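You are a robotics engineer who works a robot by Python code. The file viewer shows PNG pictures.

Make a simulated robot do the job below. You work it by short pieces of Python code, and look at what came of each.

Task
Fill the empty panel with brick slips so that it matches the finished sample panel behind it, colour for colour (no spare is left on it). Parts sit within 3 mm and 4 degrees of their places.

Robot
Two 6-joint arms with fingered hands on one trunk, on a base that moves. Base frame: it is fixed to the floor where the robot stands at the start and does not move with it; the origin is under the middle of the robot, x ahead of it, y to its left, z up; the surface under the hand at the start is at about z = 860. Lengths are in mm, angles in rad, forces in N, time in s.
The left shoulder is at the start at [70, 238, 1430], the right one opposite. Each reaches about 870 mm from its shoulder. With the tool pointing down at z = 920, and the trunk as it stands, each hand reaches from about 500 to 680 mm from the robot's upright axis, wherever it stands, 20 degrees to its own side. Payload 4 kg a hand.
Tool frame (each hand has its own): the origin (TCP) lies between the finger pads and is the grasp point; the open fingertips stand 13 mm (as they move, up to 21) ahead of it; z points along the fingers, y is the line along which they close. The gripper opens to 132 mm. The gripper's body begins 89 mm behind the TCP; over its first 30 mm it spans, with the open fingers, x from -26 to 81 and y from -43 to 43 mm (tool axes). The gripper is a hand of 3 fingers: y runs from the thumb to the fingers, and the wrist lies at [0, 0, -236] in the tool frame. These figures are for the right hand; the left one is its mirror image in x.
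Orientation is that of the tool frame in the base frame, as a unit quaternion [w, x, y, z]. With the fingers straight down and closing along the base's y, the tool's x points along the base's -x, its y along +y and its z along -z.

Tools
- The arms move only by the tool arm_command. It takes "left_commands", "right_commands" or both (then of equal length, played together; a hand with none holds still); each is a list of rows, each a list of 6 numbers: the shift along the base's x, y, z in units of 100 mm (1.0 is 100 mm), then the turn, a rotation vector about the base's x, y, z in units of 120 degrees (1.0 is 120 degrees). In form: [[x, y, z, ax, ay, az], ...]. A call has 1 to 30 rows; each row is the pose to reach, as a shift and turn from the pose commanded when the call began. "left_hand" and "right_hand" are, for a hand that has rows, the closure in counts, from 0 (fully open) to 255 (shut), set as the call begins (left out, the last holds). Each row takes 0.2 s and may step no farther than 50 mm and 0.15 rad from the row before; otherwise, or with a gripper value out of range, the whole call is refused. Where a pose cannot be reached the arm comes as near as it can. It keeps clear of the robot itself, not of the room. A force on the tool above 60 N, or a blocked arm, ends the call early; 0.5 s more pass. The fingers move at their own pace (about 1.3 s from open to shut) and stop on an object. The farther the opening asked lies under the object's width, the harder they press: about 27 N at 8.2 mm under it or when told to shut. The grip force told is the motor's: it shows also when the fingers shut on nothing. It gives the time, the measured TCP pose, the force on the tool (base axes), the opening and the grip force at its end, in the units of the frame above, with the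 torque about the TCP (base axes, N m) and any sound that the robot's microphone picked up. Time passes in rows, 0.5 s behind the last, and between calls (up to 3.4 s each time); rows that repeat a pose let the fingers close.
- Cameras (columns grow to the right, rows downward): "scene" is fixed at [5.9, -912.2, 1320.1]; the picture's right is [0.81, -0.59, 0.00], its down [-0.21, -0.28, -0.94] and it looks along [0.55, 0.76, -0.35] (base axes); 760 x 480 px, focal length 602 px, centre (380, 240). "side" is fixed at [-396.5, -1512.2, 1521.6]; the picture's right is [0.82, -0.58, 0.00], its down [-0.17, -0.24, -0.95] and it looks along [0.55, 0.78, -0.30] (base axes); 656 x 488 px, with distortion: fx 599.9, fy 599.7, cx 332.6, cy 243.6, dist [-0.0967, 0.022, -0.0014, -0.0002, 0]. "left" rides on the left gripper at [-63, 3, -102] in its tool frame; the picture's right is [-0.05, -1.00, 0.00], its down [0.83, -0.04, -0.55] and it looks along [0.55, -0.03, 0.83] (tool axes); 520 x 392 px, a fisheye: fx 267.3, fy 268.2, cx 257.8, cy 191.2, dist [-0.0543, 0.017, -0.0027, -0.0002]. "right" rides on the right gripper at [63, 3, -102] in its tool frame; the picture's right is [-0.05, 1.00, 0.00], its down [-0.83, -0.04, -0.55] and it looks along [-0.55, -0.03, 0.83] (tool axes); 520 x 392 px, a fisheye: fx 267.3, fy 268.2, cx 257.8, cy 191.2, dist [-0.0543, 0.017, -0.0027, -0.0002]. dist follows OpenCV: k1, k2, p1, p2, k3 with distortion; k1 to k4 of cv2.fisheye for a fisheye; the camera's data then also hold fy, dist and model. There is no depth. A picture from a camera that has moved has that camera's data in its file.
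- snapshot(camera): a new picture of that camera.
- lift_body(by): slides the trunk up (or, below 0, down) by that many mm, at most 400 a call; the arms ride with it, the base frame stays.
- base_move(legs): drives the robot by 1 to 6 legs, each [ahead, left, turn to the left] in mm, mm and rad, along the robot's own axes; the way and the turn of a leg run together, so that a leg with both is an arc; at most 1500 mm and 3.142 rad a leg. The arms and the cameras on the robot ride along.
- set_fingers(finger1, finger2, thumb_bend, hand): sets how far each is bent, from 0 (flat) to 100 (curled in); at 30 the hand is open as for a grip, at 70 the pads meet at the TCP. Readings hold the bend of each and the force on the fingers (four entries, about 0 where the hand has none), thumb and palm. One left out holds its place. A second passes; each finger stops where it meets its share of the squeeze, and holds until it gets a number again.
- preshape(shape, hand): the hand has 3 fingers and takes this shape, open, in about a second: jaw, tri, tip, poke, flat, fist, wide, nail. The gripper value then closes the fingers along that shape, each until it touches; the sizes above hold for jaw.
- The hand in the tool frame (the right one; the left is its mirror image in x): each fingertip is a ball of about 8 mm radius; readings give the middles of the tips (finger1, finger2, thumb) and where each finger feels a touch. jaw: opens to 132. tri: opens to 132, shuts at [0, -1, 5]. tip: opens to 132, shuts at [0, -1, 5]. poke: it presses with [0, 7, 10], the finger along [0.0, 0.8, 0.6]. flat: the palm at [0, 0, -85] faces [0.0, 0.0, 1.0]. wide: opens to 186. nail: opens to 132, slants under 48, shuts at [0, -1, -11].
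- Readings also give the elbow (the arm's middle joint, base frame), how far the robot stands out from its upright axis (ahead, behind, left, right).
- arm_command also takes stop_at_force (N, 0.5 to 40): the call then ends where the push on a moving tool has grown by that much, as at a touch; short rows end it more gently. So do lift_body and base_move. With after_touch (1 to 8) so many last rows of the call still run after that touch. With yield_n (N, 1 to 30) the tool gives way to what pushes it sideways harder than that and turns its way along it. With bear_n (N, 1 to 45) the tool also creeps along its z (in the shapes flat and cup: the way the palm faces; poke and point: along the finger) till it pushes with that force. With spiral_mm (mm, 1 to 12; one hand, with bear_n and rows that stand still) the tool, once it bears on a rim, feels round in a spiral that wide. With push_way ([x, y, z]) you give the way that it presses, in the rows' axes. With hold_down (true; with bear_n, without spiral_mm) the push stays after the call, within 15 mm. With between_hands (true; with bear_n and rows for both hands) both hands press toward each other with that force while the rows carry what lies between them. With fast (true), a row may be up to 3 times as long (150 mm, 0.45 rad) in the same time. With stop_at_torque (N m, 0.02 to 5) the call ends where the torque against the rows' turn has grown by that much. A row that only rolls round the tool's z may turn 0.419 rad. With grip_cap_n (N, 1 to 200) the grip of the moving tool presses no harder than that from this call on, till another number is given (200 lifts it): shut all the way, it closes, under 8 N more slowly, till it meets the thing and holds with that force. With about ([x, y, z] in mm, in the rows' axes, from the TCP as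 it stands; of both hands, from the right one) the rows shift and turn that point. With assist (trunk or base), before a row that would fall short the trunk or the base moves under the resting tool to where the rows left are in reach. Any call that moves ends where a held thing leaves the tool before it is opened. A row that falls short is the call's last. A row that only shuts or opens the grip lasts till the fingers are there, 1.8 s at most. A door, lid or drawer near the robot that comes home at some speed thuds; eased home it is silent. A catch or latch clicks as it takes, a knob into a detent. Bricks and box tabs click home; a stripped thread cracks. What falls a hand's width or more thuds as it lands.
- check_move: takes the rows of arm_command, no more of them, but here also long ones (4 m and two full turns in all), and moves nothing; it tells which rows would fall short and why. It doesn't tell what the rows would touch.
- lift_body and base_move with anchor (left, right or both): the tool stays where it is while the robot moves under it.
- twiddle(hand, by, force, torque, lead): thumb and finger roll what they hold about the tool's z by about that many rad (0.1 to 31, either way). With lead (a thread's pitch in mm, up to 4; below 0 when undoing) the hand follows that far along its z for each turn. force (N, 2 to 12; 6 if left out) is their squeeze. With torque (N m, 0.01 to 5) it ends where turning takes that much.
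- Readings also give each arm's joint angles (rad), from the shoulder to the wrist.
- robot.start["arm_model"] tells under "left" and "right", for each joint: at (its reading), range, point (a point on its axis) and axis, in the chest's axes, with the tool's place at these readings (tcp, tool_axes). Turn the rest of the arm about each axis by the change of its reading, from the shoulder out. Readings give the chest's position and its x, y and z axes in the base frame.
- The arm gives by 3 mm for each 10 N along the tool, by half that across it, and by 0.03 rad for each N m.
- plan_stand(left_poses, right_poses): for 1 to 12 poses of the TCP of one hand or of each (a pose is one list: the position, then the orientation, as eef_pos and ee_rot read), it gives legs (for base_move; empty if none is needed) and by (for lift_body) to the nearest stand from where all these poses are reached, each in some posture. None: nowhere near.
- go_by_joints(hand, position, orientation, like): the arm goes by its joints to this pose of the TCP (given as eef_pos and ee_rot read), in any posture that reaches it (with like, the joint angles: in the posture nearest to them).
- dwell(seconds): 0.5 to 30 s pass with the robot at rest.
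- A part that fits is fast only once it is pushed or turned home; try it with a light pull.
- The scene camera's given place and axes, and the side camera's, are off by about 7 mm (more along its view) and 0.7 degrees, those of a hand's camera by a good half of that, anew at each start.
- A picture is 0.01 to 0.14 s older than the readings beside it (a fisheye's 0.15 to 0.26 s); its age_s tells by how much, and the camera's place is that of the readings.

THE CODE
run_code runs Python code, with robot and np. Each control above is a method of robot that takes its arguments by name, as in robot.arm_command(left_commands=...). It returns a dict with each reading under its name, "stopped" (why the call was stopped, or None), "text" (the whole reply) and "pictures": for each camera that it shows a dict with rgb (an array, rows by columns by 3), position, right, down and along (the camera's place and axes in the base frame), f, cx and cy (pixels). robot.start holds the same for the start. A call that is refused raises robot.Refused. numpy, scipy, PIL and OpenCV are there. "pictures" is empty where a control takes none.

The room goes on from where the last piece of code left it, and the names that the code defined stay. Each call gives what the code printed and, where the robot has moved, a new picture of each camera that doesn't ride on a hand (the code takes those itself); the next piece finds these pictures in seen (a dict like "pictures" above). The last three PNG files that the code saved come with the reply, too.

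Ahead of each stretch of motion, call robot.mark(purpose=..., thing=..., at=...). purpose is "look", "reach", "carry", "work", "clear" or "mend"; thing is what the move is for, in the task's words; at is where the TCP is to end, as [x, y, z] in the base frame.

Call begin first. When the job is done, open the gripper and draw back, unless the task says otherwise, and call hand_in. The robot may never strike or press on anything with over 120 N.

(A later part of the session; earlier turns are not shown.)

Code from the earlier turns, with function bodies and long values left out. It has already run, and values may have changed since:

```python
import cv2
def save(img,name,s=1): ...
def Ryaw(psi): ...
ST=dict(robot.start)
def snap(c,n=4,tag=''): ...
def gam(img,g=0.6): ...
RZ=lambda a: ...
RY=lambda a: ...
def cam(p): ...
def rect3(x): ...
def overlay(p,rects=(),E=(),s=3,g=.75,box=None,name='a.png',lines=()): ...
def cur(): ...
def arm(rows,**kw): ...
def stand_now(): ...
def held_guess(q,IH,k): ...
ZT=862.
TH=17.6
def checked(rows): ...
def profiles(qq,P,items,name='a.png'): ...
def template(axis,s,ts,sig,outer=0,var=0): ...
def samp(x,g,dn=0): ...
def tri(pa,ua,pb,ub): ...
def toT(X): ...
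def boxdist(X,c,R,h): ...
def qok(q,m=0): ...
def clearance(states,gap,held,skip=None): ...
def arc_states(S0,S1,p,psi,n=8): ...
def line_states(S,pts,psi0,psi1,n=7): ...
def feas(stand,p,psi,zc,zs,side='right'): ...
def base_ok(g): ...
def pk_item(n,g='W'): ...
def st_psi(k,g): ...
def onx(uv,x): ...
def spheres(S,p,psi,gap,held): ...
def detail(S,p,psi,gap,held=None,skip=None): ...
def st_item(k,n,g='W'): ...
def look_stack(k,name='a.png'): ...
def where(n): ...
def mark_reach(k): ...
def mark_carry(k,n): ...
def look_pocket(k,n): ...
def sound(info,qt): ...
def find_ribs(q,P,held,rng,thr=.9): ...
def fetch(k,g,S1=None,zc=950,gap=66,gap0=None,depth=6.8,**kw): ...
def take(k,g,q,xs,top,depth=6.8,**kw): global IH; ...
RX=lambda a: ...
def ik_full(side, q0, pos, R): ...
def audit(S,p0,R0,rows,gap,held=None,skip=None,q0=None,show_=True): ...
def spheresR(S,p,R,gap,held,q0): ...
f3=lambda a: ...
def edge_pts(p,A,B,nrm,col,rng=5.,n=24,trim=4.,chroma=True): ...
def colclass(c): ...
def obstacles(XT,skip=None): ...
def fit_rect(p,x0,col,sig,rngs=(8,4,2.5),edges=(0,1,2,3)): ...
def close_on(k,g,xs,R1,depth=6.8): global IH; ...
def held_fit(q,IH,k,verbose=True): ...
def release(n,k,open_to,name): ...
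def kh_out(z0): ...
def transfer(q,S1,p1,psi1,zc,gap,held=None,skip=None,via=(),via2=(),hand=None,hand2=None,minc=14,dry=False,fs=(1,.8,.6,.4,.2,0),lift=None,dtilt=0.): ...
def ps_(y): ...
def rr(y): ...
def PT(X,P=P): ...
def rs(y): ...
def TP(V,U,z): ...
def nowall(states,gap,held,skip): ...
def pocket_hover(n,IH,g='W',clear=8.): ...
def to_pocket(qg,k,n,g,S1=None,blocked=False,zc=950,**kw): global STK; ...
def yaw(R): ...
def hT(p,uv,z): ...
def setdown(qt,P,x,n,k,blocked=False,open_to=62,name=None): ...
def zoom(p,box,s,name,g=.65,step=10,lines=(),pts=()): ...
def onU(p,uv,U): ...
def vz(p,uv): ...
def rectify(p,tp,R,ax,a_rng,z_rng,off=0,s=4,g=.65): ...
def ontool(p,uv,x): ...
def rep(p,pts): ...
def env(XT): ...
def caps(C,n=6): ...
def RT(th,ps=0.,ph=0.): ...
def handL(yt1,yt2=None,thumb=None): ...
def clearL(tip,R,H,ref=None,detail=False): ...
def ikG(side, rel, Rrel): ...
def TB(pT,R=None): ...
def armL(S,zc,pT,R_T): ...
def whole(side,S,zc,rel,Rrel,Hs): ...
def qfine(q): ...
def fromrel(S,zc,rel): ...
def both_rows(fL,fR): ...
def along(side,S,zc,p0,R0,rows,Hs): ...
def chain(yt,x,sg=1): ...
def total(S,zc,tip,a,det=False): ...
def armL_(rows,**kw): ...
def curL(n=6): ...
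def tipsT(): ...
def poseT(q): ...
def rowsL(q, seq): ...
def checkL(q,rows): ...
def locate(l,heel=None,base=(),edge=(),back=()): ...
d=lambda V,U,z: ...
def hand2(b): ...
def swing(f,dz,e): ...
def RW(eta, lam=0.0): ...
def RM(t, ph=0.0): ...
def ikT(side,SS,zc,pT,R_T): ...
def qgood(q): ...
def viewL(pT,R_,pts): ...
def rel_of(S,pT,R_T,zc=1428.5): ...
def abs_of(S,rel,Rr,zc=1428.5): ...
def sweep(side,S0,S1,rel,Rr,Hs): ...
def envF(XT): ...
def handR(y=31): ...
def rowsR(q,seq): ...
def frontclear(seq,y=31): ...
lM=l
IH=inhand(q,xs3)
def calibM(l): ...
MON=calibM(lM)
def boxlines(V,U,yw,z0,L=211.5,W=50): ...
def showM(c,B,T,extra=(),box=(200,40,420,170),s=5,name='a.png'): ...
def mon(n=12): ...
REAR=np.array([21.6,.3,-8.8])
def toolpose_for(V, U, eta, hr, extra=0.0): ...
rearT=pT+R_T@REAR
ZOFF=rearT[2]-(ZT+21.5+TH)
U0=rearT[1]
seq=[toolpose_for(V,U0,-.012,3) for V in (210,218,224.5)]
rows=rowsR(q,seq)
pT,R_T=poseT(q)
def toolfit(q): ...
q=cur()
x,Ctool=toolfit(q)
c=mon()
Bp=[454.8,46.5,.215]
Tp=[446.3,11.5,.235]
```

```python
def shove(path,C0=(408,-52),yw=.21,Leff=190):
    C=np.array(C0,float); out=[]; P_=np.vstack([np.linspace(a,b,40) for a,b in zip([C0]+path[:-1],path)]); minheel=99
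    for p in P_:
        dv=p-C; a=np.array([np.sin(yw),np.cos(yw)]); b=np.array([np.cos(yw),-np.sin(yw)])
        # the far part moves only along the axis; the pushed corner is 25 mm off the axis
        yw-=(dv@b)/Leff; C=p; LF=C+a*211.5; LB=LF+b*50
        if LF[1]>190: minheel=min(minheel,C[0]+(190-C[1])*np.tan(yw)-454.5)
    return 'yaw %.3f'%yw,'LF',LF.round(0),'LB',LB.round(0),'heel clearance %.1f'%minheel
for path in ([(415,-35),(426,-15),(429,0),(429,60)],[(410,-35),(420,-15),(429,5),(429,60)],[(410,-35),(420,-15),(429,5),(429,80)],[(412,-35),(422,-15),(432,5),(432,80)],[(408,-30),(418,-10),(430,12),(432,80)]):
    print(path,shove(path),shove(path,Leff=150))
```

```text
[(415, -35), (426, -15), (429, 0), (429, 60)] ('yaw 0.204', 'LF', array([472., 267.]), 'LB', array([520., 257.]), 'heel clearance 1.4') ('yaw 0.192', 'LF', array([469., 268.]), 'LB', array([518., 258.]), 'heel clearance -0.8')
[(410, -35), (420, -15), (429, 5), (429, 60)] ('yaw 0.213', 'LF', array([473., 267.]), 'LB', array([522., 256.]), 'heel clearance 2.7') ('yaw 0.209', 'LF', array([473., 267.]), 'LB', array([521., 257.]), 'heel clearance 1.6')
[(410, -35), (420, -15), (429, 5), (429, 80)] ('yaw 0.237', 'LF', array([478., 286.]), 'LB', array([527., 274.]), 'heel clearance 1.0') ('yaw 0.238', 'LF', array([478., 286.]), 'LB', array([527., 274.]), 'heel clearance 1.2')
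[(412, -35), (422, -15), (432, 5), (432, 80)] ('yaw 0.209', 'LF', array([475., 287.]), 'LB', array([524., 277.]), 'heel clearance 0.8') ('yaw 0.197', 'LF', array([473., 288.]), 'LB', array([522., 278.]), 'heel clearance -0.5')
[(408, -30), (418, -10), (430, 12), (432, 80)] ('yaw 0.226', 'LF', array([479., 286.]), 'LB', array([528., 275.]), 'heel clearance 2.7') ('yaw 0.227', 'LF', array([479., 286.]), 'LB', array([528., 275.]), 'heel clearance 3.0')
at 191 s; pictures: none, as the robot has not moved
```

```python
import inspect
g=globals()
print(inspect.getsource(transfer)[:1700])
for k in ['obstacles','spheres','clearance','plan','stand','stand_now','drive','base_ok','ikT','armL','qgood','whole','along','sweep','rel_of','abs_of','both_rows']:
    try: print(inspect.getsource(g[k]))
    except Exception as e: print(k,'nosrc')
c=mon(); showM(c,[454.3,46.5,.21],[445,11.5,.225]); save(gam(c['rgb'],.55),'b.png',2)
```

```text
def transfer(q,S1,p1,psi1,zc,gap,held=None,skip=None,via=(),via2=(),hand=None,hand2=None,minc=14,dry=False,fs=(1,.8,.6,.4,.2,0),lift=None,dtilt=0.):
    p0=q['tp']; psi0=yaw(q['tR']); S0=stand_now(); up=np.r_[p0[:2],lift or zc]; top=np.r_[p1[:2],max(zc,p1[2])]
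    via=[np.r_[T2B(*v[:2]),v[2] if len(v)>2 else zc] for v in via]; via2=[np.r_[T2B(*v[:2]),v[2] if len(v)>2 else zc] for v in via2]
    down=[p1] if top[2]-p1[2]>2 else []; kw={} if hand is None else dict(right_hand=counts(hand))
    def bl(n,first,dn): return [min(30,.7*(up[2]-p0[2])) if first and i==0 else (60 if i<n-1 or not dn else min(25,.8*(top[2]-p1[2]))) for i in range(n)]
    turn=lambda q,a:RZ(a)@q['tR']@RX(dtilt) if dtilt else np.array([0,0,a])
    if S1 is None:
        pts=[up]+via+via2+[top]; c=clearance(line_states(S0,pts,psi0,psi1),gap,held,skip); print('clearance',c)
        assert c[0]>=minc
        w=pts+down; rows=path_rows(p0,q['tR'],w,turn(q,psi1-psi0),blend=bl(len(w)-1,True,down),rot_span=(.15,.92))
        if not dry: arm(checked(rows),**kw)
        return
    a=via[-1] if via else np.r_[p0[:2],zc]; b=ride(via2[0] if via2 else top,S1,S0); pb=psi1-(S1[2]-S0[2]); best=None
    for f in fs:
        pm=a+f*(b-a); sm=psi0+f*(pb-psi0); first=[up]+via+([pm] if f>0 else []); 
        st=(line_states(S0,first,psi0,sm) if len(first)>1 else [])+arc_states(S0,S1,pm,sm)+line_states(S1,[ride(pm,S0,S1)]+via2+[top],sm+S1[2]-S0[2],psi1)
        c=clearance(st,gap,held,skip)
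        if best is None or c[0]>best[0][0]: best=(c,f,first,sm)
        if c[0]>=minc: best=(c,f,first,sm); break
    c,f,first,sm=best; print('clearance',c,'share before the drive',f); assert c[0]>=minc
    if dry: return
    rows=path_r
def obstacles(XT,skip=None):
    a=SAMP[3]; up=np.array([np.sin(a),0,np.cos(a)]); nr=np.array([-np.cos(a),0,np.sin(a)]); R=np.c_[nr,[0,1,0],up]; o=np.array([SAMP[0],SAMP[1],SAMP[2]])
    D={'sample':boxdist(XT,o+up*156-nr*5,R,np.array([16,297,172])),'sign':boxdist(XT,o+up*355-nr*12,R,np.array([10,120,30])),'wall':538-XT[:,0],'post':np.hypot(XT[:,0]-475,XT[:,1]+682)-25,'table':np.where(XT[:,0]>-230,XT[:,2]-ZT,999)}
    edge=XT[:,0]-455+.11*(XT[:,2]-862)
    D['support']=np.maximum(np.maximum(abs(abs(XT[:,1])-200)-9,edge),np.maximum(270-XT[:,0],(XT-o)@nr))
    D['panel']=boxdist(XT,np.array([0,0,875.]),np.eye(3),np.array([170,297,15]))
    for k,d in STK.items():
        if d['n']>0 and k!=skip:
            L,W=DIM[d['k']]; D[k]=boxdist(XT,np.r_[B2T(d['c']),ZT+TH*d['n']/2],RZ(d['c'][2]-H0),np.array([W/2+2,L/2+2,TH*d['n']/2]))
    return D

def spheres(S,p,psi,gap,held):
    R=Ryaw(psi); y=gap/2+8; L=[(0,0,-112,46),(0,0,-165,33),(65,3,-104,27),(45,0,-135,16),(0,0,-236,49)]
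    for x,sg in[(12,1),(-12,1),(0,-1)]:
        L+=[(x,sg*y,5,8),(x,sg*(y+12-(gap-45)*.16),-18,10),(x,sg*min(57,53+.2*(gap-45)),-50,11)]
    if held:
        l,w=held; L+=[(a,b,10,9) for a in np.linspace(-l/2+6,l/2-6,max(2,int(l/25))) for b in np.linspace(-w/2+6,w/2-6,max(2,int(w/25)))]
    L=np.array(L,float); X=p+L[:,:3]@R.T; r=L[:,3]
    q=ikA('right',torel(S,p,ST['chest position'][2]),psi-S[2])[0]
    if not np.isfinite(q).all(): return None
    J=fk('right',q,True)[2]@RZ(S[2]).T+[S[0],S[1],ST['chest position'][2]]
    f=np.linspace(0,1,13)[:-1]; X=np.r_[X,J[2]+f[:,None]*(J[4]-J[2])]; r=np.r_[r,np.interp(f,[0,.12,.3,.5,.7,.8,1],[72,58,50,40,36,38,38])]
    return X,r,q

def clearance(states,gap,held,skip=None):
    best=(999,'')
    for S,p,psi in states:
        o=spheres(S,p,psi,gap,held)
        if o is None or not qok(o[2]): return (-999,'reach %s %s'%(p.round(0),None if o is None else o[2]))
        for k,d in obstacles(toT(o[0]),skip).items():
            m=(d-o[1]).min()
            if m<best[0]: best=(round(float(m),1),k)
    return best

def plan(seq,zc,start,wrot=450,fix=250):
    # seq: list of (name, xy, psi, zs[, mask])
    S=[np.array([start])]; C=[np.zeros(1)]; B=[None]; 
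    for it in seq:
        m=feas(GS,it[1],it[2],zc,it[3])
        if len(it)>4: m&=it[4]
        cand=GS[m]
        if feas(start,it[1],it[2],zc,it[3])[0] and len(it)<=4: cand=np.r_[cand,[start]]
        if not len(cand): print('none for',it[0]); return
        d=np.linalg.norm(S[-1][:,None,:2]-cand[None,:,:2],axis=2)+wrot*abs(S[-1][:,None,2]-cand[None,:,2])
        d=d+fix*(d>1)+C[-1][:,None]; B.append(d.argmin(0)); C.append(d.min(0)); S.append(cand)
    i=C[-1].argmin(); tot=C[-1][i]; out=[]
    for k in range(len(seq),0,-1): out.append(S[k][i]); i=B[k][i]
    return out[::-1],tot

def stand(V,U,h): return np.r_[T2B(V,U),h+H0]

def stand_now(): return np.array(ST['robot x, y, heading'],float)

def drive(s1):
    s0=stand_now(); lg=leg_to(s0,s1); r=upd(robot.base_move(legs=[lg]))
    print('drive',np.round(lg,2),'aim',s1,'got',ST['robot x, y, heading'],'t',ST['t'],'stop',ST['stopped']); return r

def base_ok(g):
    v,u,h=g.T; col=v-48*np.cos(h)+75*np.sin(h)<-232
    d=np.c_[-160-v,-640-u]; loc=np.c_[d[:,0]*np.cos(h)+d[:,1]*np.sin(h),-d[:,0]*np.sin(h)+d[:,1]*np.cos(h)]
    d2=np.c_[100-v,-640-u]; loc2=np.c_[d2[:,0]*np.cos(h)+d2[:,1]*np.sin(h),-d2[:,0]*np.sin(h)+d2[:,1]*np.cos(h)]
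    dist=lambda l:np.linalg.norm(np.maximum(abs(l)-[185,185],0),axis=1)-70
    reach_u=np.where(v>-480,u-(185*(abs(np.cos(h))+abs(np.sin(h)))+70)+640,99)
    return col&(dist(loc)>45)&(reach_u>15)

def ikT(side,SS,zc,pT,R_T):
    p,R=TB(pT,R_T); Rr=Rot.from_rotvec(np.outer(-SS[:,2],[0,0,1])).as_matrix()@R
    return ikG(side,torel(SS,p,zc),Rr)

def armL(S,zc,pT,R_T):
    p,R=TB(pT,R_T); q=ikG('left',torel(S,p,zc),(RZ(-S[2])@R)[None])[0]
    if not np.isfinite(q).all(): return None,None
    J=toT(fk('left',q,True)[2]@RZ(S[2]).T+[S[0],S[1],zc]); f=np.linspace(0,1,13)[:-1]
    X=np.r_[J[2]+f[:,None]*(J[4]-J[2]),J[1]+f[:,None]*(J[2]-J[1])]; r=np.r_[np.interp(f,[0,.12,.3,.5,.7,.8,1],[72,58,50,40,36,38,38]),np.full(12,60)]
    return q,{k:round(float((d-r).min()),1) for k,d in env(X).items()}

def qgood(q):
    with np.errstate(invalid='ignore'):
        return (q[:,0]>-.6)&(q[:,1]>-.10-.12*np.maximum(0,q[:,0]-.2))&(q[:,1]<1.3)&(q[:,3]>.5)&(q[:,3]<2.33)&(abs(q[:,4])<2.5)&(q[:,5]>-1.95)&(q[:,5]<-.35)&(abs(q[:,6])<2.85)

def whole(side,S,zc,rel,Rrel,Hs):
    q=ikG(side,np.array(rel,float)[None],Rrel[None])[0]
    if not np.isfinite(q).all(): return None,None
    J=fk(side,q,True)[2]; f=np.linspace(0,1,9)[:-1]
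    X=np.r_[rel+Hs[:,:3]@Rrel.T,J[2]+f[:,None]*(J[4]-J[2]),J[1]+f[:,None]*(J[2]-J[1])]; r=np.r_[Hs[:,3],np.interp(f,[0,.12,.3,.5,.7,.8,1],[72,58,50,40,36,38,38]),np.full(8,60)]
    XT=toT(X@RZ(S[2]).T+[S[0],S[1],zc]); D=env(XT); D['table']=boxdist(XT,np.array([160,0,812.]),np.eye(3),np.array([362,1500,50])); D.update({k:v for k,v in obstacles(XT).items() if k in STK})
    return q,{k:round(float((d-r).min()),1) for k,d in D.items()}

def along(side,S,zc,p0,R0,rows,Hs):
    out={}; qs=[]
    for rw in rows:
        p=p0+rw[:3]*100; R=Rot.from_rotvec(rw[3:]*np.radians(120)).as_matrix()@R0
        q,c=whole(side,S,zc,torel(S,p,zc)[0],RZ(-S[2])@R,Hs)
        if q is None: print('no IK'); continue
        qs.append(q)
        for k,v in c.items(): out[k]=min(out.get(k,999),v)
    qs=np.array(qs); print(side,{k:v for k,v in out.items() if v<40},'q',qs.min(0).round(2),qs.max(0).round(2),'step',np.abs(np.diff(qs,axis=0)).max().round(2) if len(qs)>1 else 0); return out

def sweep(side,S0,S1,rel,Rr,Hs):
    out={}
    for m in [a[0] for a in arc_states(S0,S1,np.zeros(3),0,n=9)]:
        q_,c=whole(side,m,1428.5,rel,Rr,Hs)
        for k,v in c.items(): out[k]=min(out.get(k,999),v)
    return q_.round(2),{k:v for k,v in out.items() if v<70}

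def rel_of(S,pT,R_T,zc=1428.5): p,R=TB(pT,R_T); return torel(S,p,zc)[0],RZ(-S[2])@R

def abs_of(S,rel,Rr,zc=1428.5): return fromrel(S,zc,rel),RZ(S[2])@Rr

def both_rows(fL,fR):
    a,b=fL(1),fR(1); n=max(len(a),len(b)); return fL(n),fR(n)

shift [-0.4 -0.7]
at 191 s; pictures: a.png, b.png
```

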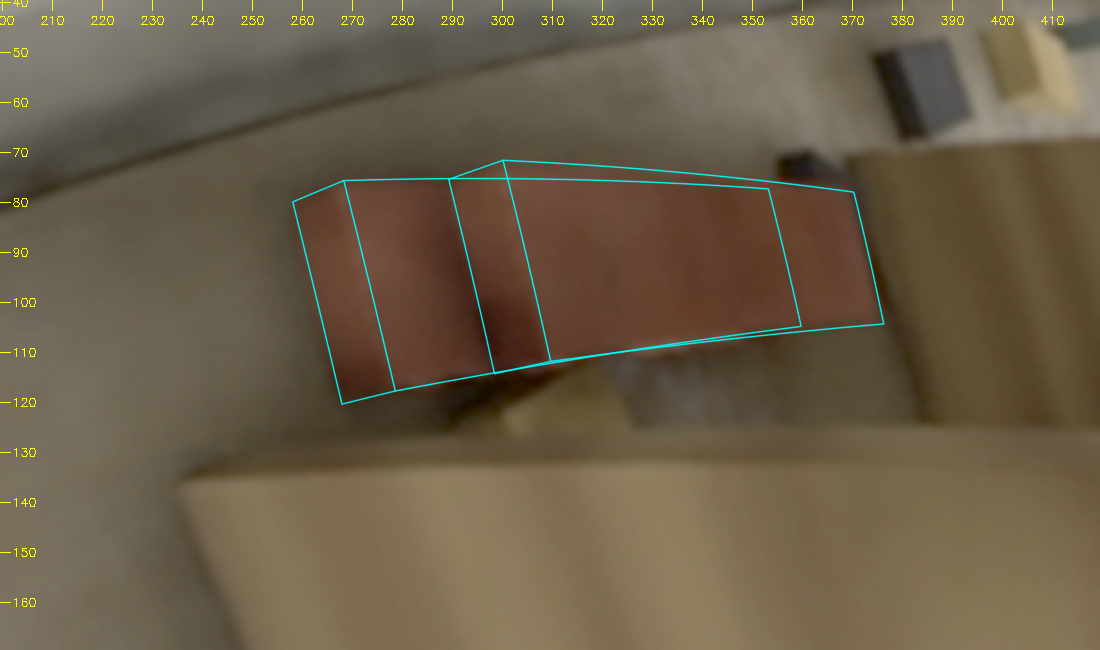

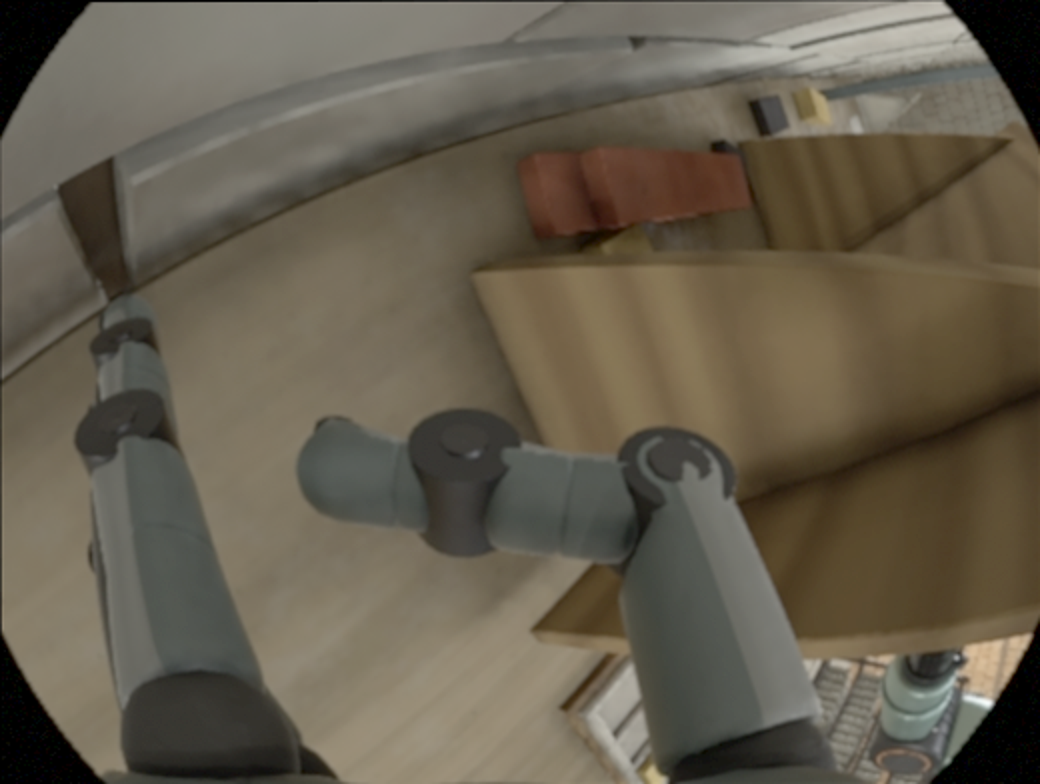

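```python
q=cur(); print(poseT(q)); print('rear',toT(q['tp']+q['tR']@REAR))
def tipc(V,U,e): a=np.array([np.cos(e),np.sin(e)]); n=np.array([-np.sin(e),np.cos(e)]); c=np.array([V,U])+211.5*a; return (c+25*n).round(1),(c-25*n).round(1)
W=[(214,87,0),(200,76,-.03),(189,55,-.08),(184,27,-.145),(182,-2,-.205),(181.5,-21,-.245),(181.5,-27.8,-.26)]
seq=[toolpose_for(V,U,e,1.5) for V,U,e in W]
for w,s in zip(W,seq): print(w,tipc(*w),s[0].round(1))
print(frontclear(seq))
seq2=[toolpose_for(V,U,e,1.5) for V,U,e in [(209,-35,-.25),(210,-20,-.2),(215,0,-.15)]]
print(frontclear(seq2))
print(robot.check_move(right_commands=rowsR(q,seq+seq2).tolist())['text'])
x,C=toolfit(q)
```

```text
(array([245.27,  88.16, 878.35]), array([[-0.99, -0.01,  0.15],
       [-0.01,  1.  ,  0.  ],
       [-0.15,  0.  , -0.99]]))
rear [[222.62  88.15 883.9 ]]
(214, 87, 0) (array([425.5, 112. ]), array([425.5,  62. ])) [236.7  87.  877. ]
(200, 76, -0.03) (array([412.2,  94.6]), array([410.7,  44.7])) [222.7  75.3 877. ]
(189, 55, -0.08) (array([401.8,  63. ]), array([397.8,  13.2])) [211.6  53.2 877. ]
(184, 27, -0.145) (array([396.9,  21.2]), array([389.7, -28.3])) [206.4  23.7 877. ]
(182, -2, -0.205) (array([394.2, -20.6]), array([384. , -69.5])) [204.2  -6.6 877. ]
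(181.5, -21, -0.245) (array([392.7, -48. ]), array([380.6, -96.6])) [203.5 -26.5 877. ]
(181.5, -27.8, -0.26) (array([392.3, -58. ]), array([ 379.5, -106.3])) [203.4 -33.7 877. ]
[13.2, 25.7, 34.7, 37.1, 36.6, 35.6, 35.0]
[8.0, 9.0, 6.1]
every row is in reach
right fingertips at the last pose, as now bent (base frame): [[642.0, 142.0, 871.0], [666.0, 142.0, 875.0], [651.0, 82.0, 874.0]]
pusher corners [[221.9, 64.1, 883.7], [222.1, 114.1, 883.6], [433.6, 113.2, 881.0], [433.4, 63.2, 881.2]] eta -0.005 against hand -0.018 rear in hand [[22.7, -23.7, -8.8], [21.8, 26.3, -8.5]] [(0, 14, 0.03, 0.32), (3, 6, -0.02, 0.4)]
at 191 s; pictures: scene, side, b.png
```

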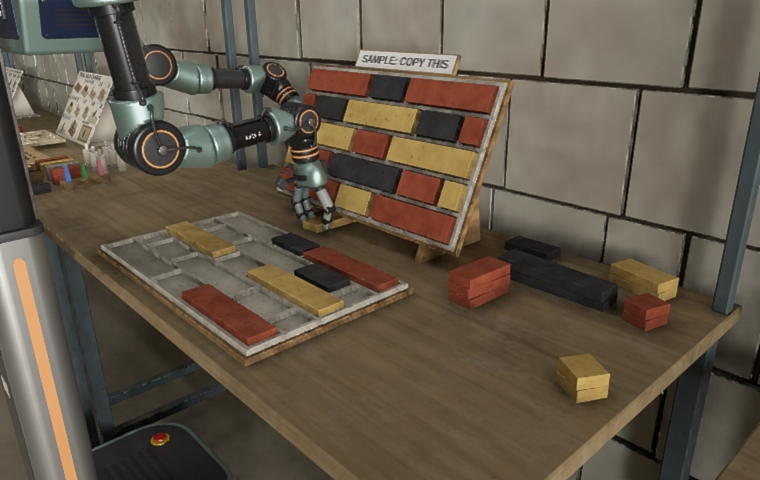

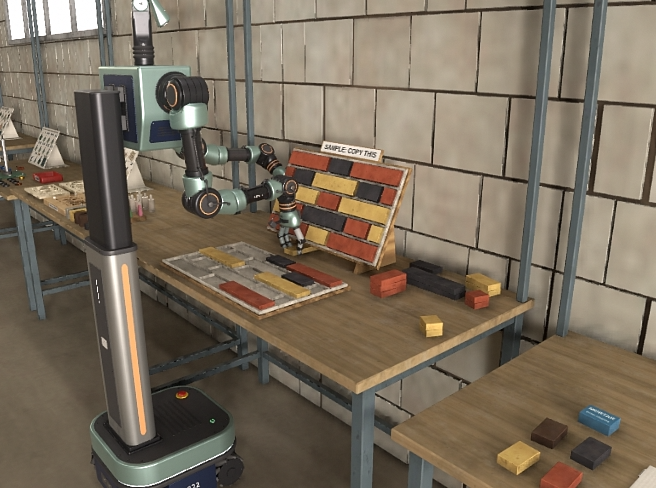

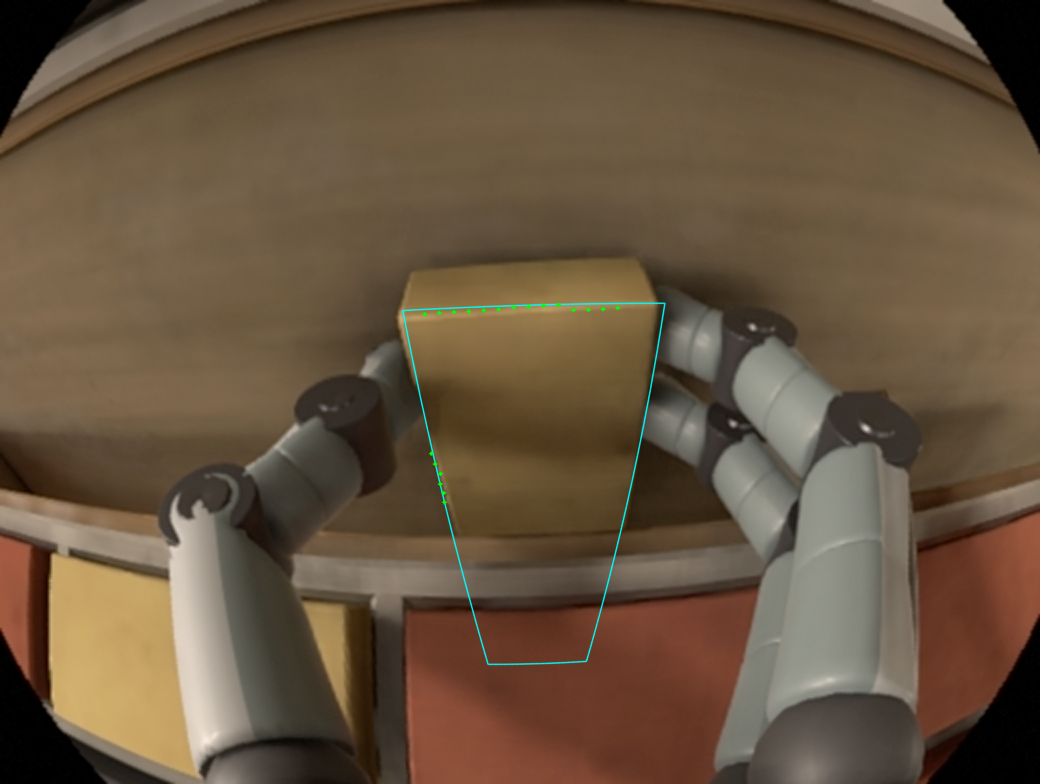

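```python
seq=[toolpose_for(V,U,e,2.3) for V,U,e in W]
robot.mark(purpose='work',thing='long red brick slips behind the sample: bring the pusher round to their right end',at=TB(seq[-1][0]).round(0).tolist())
r=arm(checked(rowsR(q,seq)))
q=cur(); print(poseT(q)); print('rear',toT(q['tp']+q['tR']@REAR)); x,C=toolfit(q)
c=mon(); 
def tooll(V,U,e):
    a=np.array([np.cos(e),np.sin(e)]); cc=np.array([V,U])+105.75*a; return boxlines(cc[0],cc[1],np.pi/2-e,ZT)[:1]
showM(c,[454.3,46.5,.21],[445,11.5,.225],tooll(181.5,-27.8,-.26),box=(280,50,420,140),s=8)
```

```text
right t 193.3 pos [621.4  78.4 877.6] yaw 1.422 tilt [146.37 -20.88] F [-0.7, 0.9, 1.3] T [-0.04, -0.01, 0.0] gap 45.1 grip 27.3 q [-0.124, 0.354, 0.0, 1.754, 0.309, -1.475, -1.25] stop None
(array([205.07, -33.69, 878.15]), array([[-0.96,  0.26,  0.14],
       [ 0.25,  0.97, -0.04],
       [-0.15,  0.  , -0.99]]))
rear [[183.23 -27.62 883.64]]
pusher corners [[175.6, -51.6, 883.7], [188.7, -3.3, 883.7], [392.8, -58.5, 881.0], [379.8, -106.7, 881.0]] eta -0.264 against hand -0.005 rear in hand [[22.8, -24.8, -9.1], [22.5, 25.2, -9.0]] [(0, 14, -0.01, 0.1), (1, 12, -0.07, 0.26), (3, 21, -0.01, 0.14)]
shift [-0.3 -0.8]
at 193 s; pictures: scene, side, b.png, a.png
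```

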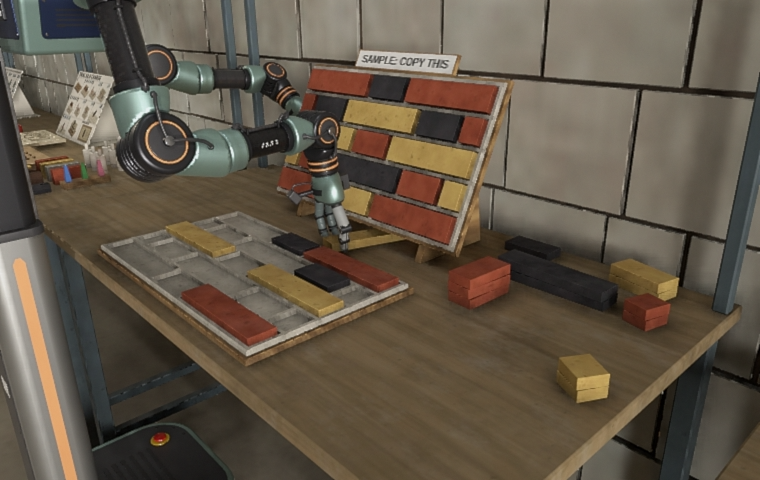

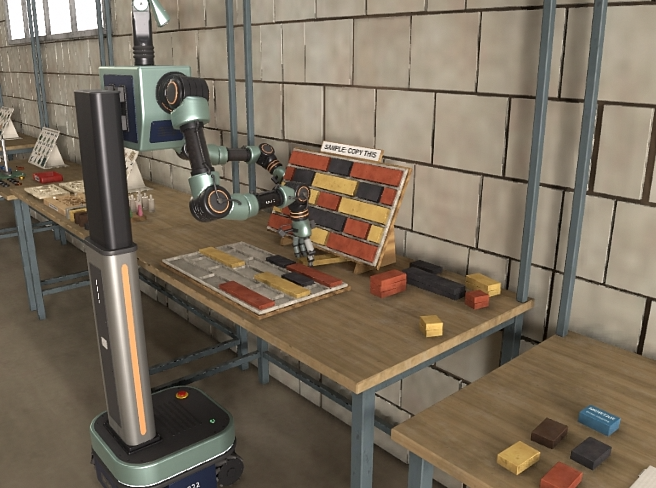

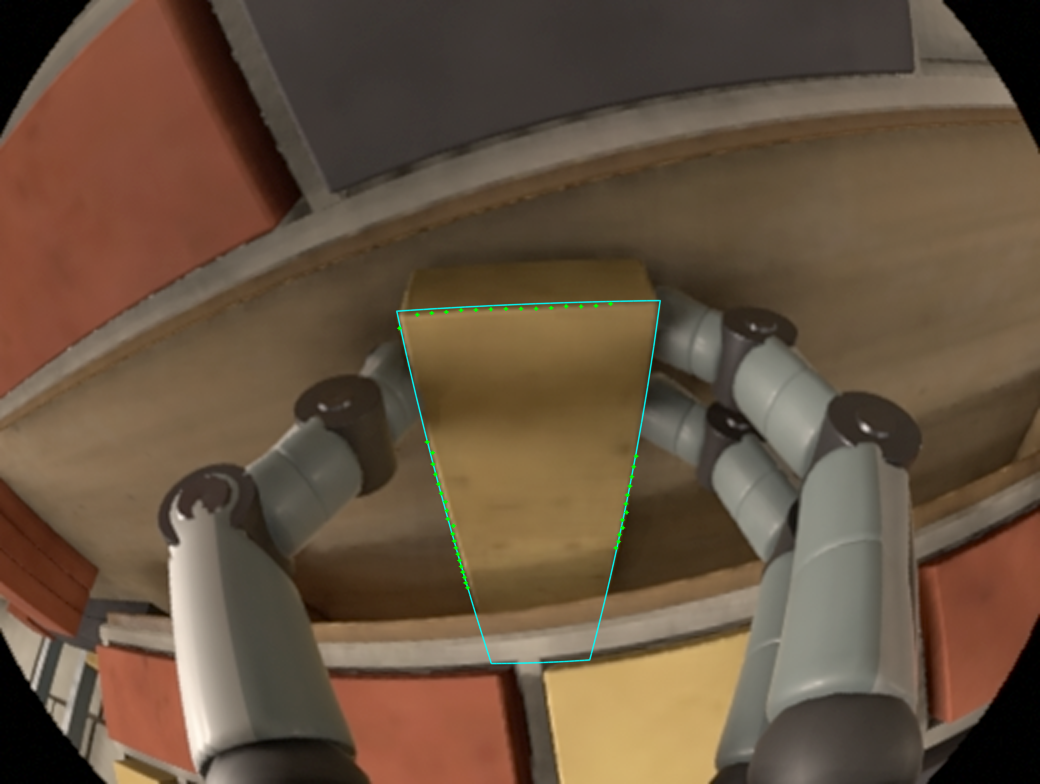

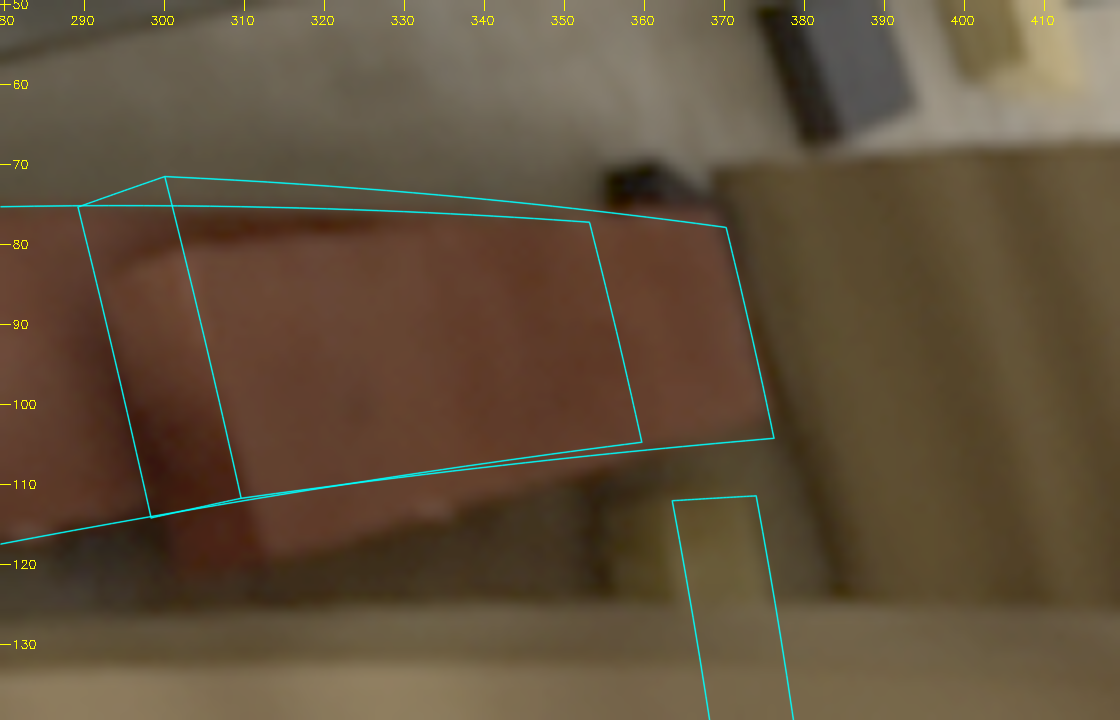

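```python
c=mon(24); c2=c
zoom(c,(245,55,400,135),7,'a.png',g=.45)
for nm,uv,z in [('T LF top',(312.5,119.5),ZT+2*TH),('T LF bot',(302,121),ZT+TH),('T LB top',(303,80.5),ZT+2*TH),('T LB bot',(292.5,84),ZT+TH),('T RF top',(375,101),ZT+2*TH),('T RB',(370,75),ZT+2*TH),('T front',(345,110),ZT+2*TH),('tool TL top',(363,111.5),ZT+TH),('tool TL bot',(355,111.5),ZT)]:
    print(nm,hT(c,uv,z))
print(toT(c['position']))
```

```text
shift [-0.3 -0.8]
T LF top [434.4 120.1 897.2]
T LF bot [434.6 118.2 879.6]
T LB top [481.6 110.3 897.2]
T LB bot [481.4 109.4 879.6]
T RF top [403.7 -84.7 897.2]
T RB [ 450.9 -100.7  897.2]
T front [421.4  37.3 897.2]
tool TL top [393.9 -56.6 879.6]
tool TL bot [395.5 -59.6 862. ]
[[ 490.26  370.7  1085.97]]
at 193 s; pictures: a.png
```

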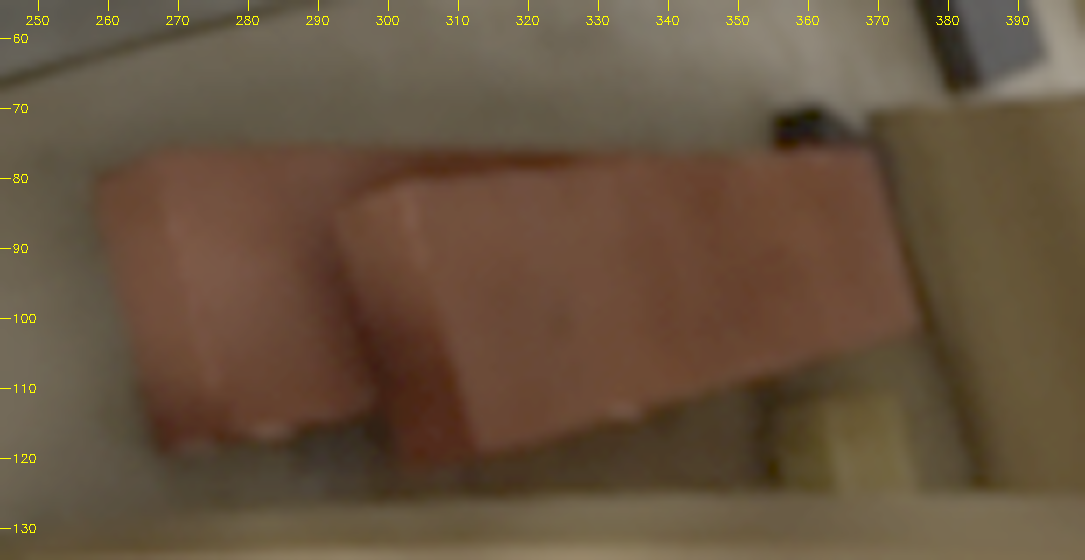

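```python
REAR=np.array([22.3,.3,-8.9])
def tipose(Vt,Ut,eta,rho=.14,extra=0.,hr=2.3,lam=.159):
    # hand pose that puts the pusher's left tip edge at (Vt,Ut); pusher turned by eta and rolled by rho (left side up)
    a=np.array([np.cos(eta),np.sin(eta)]); n=np.array([-np.sin(eta),np.cos(eta)]); rear=np.array([Vt,Ut])-211.5*a-(25*np.cos(rho)+8.8*np.sin(rho))*n
    Rp=RZ(eta+.006)@RX(rho)@RY(-(lam-hr/211.5))@Ryaw(np.pi/2); p=np.r_[rear,ZT+hr+25*np.sin(rho)+TH*np.cos(rho)+ZOFF]-Rp@REAR
    return p,RZ(extra)@Rp
def lowest(seq): 
    Hh=handR(); return [round(float(((np.array(p)+Hh[:,:3]@R.T)[:,2]-Hh[:,3]).min()-ZT),1) for p,R in seq]
def armR(seq):
    S=stand_now(); out=[]
    for p,R in seq:
        rel,Rr=rel_of(S,p,R,ST['chest position'][2]); qq,c_=whole('right',S,ST['chest position'][2],rel,Rr,np.array([(0,0,-236,49.),(0,0,-165,33),(0,0,-112,46)])); out.append(min(v for k,v in c_.items() if k!='wall'))
    return out
print(tipose(392.8,-58.5,-.264,0),poseT(q)[0])
W=[(393,-66,-.28,.03),(393.5,-80,-.31,.08),(395,-91,-.34,.125),(400,-96,-.35,.14),(407,-98.5,-.35,.14),(412,-99.5,-.35,.14)]
seq=[tipose(*w) for w in W]; print([s[0].round(1).tolist() for s in seq]); print(frontclear(seq),lowest(seq),armR(seq))
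W2=[(414,-85,-.3),(418,-56,-.2),(430,-50,-.15),(433,-20,-.1),(434,20,-.08),(435,60,-.06),(436,100,-.05)]
for ex in (0,.1,.2):
  for rho in (0,.14):
    s2=[tipose(*w,rho=rho,extra=ex) for w in W2]; print(ex,rho,frontclear(s2),lowest(s2)[0],armR(s2)[-1])
print(robot.check_move(right_commands=rowsR(q,seq+[tipose(*w,extra=.1) for w in W2]).tolist())['text'])
```

```text
(array([204.62, -33.7 , 877.69]), array([[-0.96,  0.26,  0.14],
       [ 0.25,  0.97, -0.04],
       [-0.15,  0.  , -0.99]])) [205.07 -33.69 878.15]
[[205.2, -38.3, 878.4], [206.6, -46.7, 879.6], [209.2, -52.2, 880.7], [214.6, -55.3, 881.0], [221.6, -57.8, 881.0], [226.6, -58.8, 881.0]]
[32.1, 30.0, 26.7, 21.2, 14.2, 9.2] [3.1, 2.7, 2.4, 2.3, 2.3, 2.3] [52.2, 53.1, 53.0, 48.7, 42.4, 37.8]
0 0 [9.5, 12.1, 2.9, 2.0, 1.7, 1.3, 0.6] 1.5 14.6
0 0.14 [10.7, 12.6, 2.9, 1.7, 1.4, 0.9, 0.1] 2.3 16.2
0.1 0 [13.9, 16.6, 7.2, 6.2, 5.9, 5.5, 4.8] 1.5 14.6
0.1 0.14 [14.4, 16.3, 6.8, 5.5, 5.1, 4.6, 3.8] 2.3 14.8
0.2 0 [18.3, 20.7, 11.3, 10.3, 10.0, 9.0, 7.4] 1.5 14.4
0.2 0.14 [18.1, 20.1, 10.4, 9.2, 8.8, 8.3, 6.8] 2.3 13.2
every row is in reach
right fingertips at the last pose, as now bent (base frame): [[634.0, 228.0, 879.0], [658.0, 231.0, 883.0], [655.0, 171.0, 875.0]]
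at 193 s; pictures: scene, side
```

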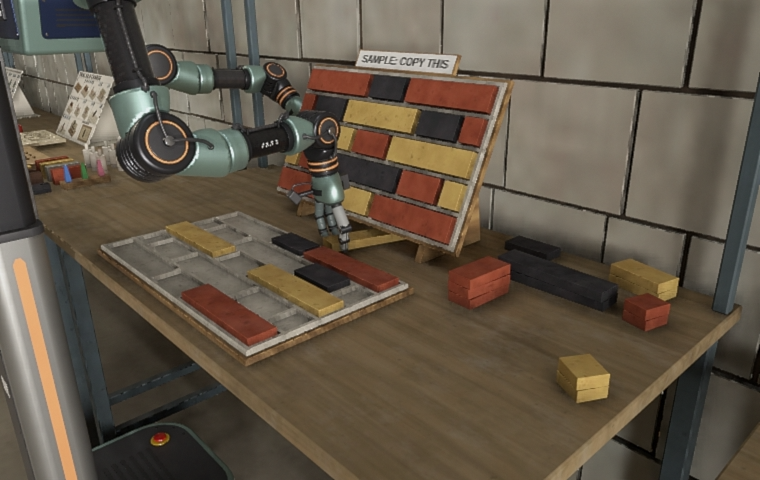

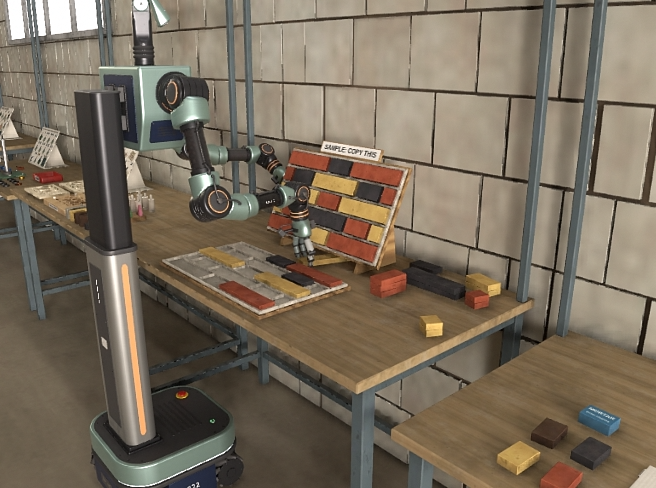

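```python
q=cur(); r=arm(checked(rowsR(q,seq)))
q=cur(); print(poseT(q)); print('rear',toT(q['tp']+q['tR']@REAR)); x,C=toolfit(q)
c=mon(20)
def tooll2(Vt,Ut,eta,rho=.14):
    a=np.array([np.cos(eta),np.sin(eta),0]); n=RZ(eta)@RX(rho)@[0,1,0]; u=RZ(eta)@RX(rho)@[0,0,1]; LB=np.array([Vt,Ut,ZT+50*np.sin(rho)]); 
    return [[TB(p) for p in [LB+u*TH-a*90,LB+u*TH,LB+u*TH-n*50,LB+u*TH-n*50-a*90]],[TB(p) for p in [LB+u*TH,LB,LB-a*90]]]
Bp=[454.3,46.5,.21]; Tp=[443.6,12,.147]
showM(c,Bp,Tp,tooll2(412,-99.5,-.35),box=(280,50,420,140),s=8)
```

```text
right t 194.8 pos [644.8  56.  882.3] yaw 1.335 tilt [169.92  93.31] F [1.0, 0.0, -0.4] T [-0.01, 0.02, -0.02] gap 45.1 grip 26.4 q [-0.086, 0.49, 0.0, 1.658, 0.557, -1.377, -1.185] stop None
(array([226.24, -58.85, 882.12]), array([[-0.92,  0.34,  0.18],
       [ 0.35,  0.93,  0.07],
       [-0.14,  0.13, -0.98]]))
rear [[204.12 -51.35 887.67]]
pusher corners [[195.3, -74.8, 884.1], [212.2, -28.2, 890.5], [411.1, -100.2, 888.2], [394.1, -146.8, 881.8]] eta -0.348 against hand -0.003 rear in hand [[22.7, -25.0, -8.7], [22.6, 25.0, -8.5]] [(0, 13, 0.0, 0.19), (1, 7, -0.08, 0.43), (3, 20, 0.03, 0.18)]
shift [-0.1 -0.5]
at 195 s; pictures: scene, side, b.png, a.png
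```

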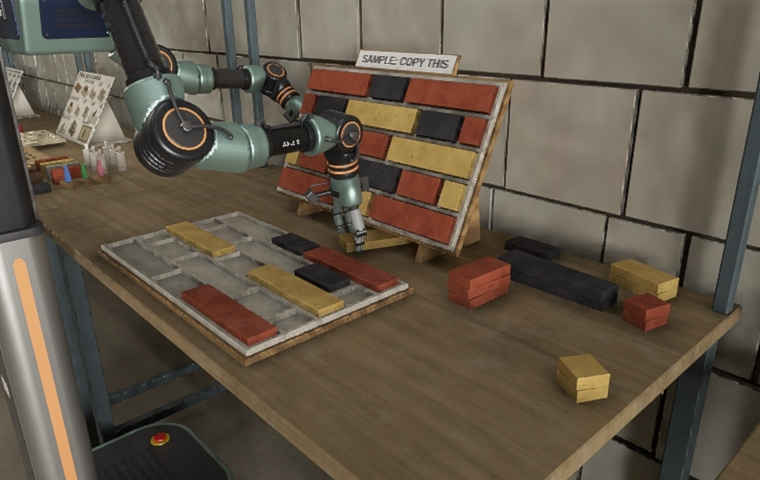

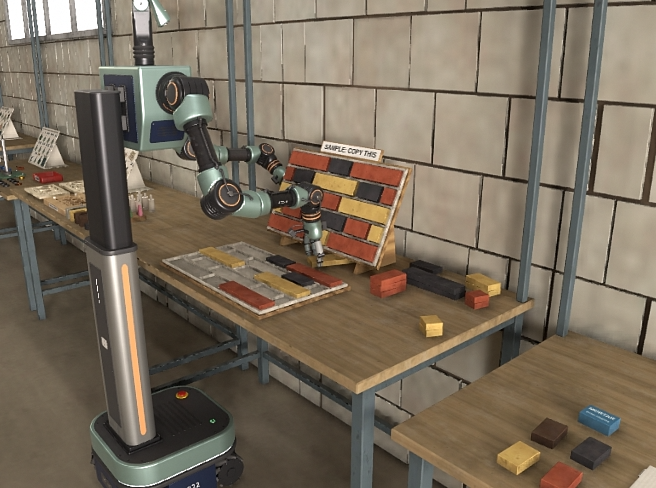

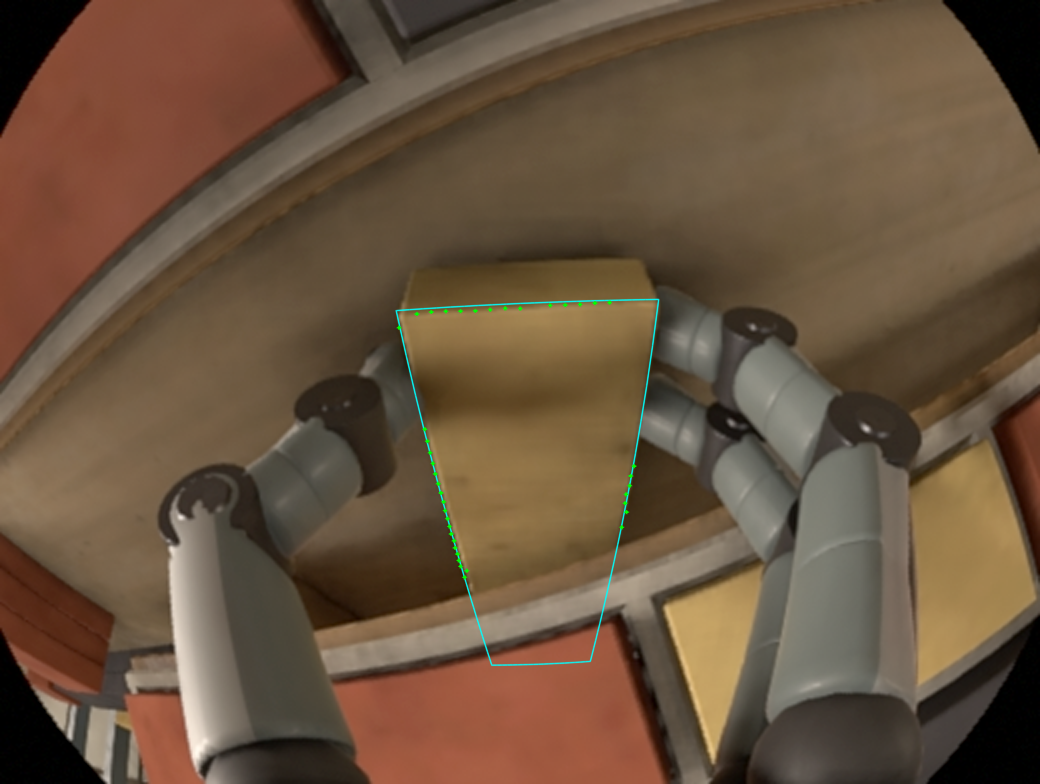

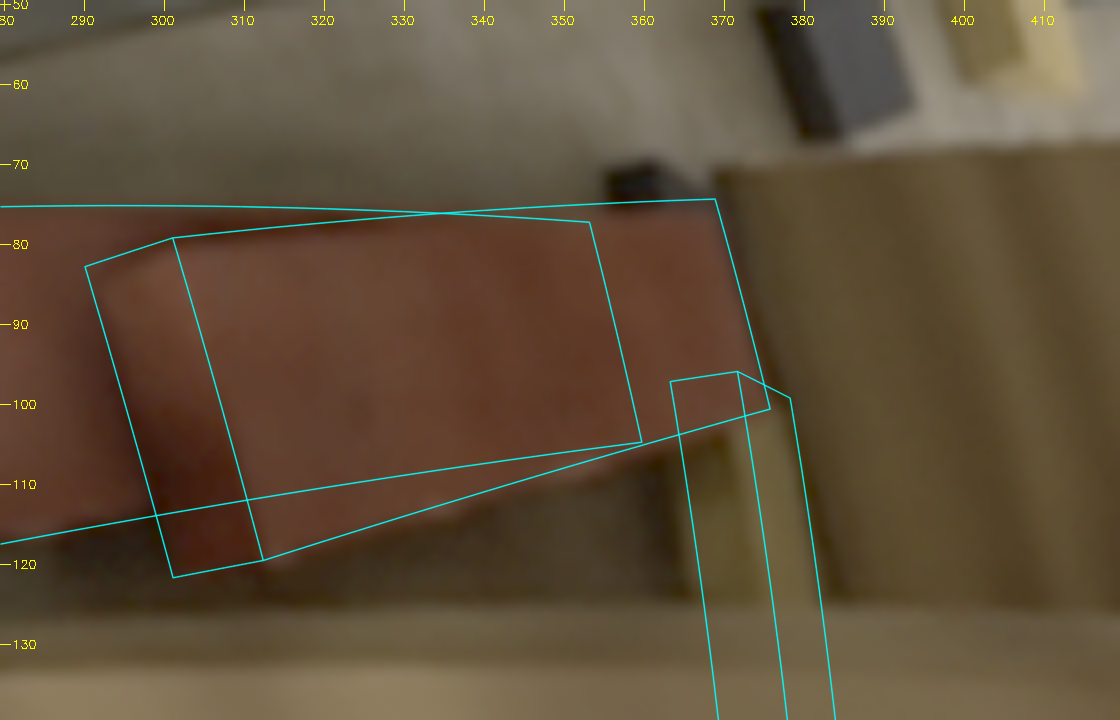

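```python
W=[(413,-93,-.335,.14,.0),(414.5,-83,-.30,.14,.02),(416.5,-71,-.255,.14,.03),(418,-61,-.22,.14,.035),(419,-56,-.2,.14,.035)]
seq=[tipose(*w) for w in W]; print(frontclear(seq))
robot.mark(purpose='work',thing='upper long red brick slip behind the sample: push it flush with the lower one',at=TB(seq[-1][0]).round(0).tolist())
r=arm(checked(rowsR(q,seq)))
q=cur(); print(poseT(q)); print('rear',toT(q['tp']+q['tR']@REAR)); x,C=toolfit(q); print(ST['right_finger forces'],ST['right_fingertips'])
c=mon(20)
showM(c,Bp,Bp,tooll2(419,-56,-.2),box=(245,50,400,140),s=7)
```

```text
[9.3, 11.0, 12.2, 12.9, 12.9]
right t 196.1 pos [646.8  70.5 880.4] yaw 1.507 tilt [156.15 129.59] F [-0.6, -3.2, -0.5] T [-0.07, 0.06, -0.46] gap 45.1 grip 27.5 q [-0.063, 0.463, 0.0, 1.639, 0.571, -1.393, -1.37] stop None
(array([229.81, -44.06, 880.13]), array([[-0.97,  0.17,  0.17],
       [ 0.19,  0.98,  0.11],
       [-0.15,  0.14, -0.98]]))
rear [[206.7  -40.5  885.61]]
pusher corners [[201.0, -64.6, 882.7], [210.6, -16.0, 889.5], [418.1, -56.6, 887.6], [408.5, -105.2, 880.7]] eta -0.194 against hand -0.021 rear in hand [[23.7, -24.5, -9.7], [22.6, 25.4, -9.3]] [(0, 14, 0.05, 0.17), (1, 5, -0.0, 0.15), (3, 16, -0.02, 0.16)]
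[13.3, 12.4, 0.1, 0.0, 28.4, 0.1] [[12.7, 29.7, 4.5], [-12.2, 30.0, 4.6], [0.3, -31.0, 4.1]]
shift [-0.2 -0.7]
at 196 s; pictures: scene, side, b.png, a.png
```

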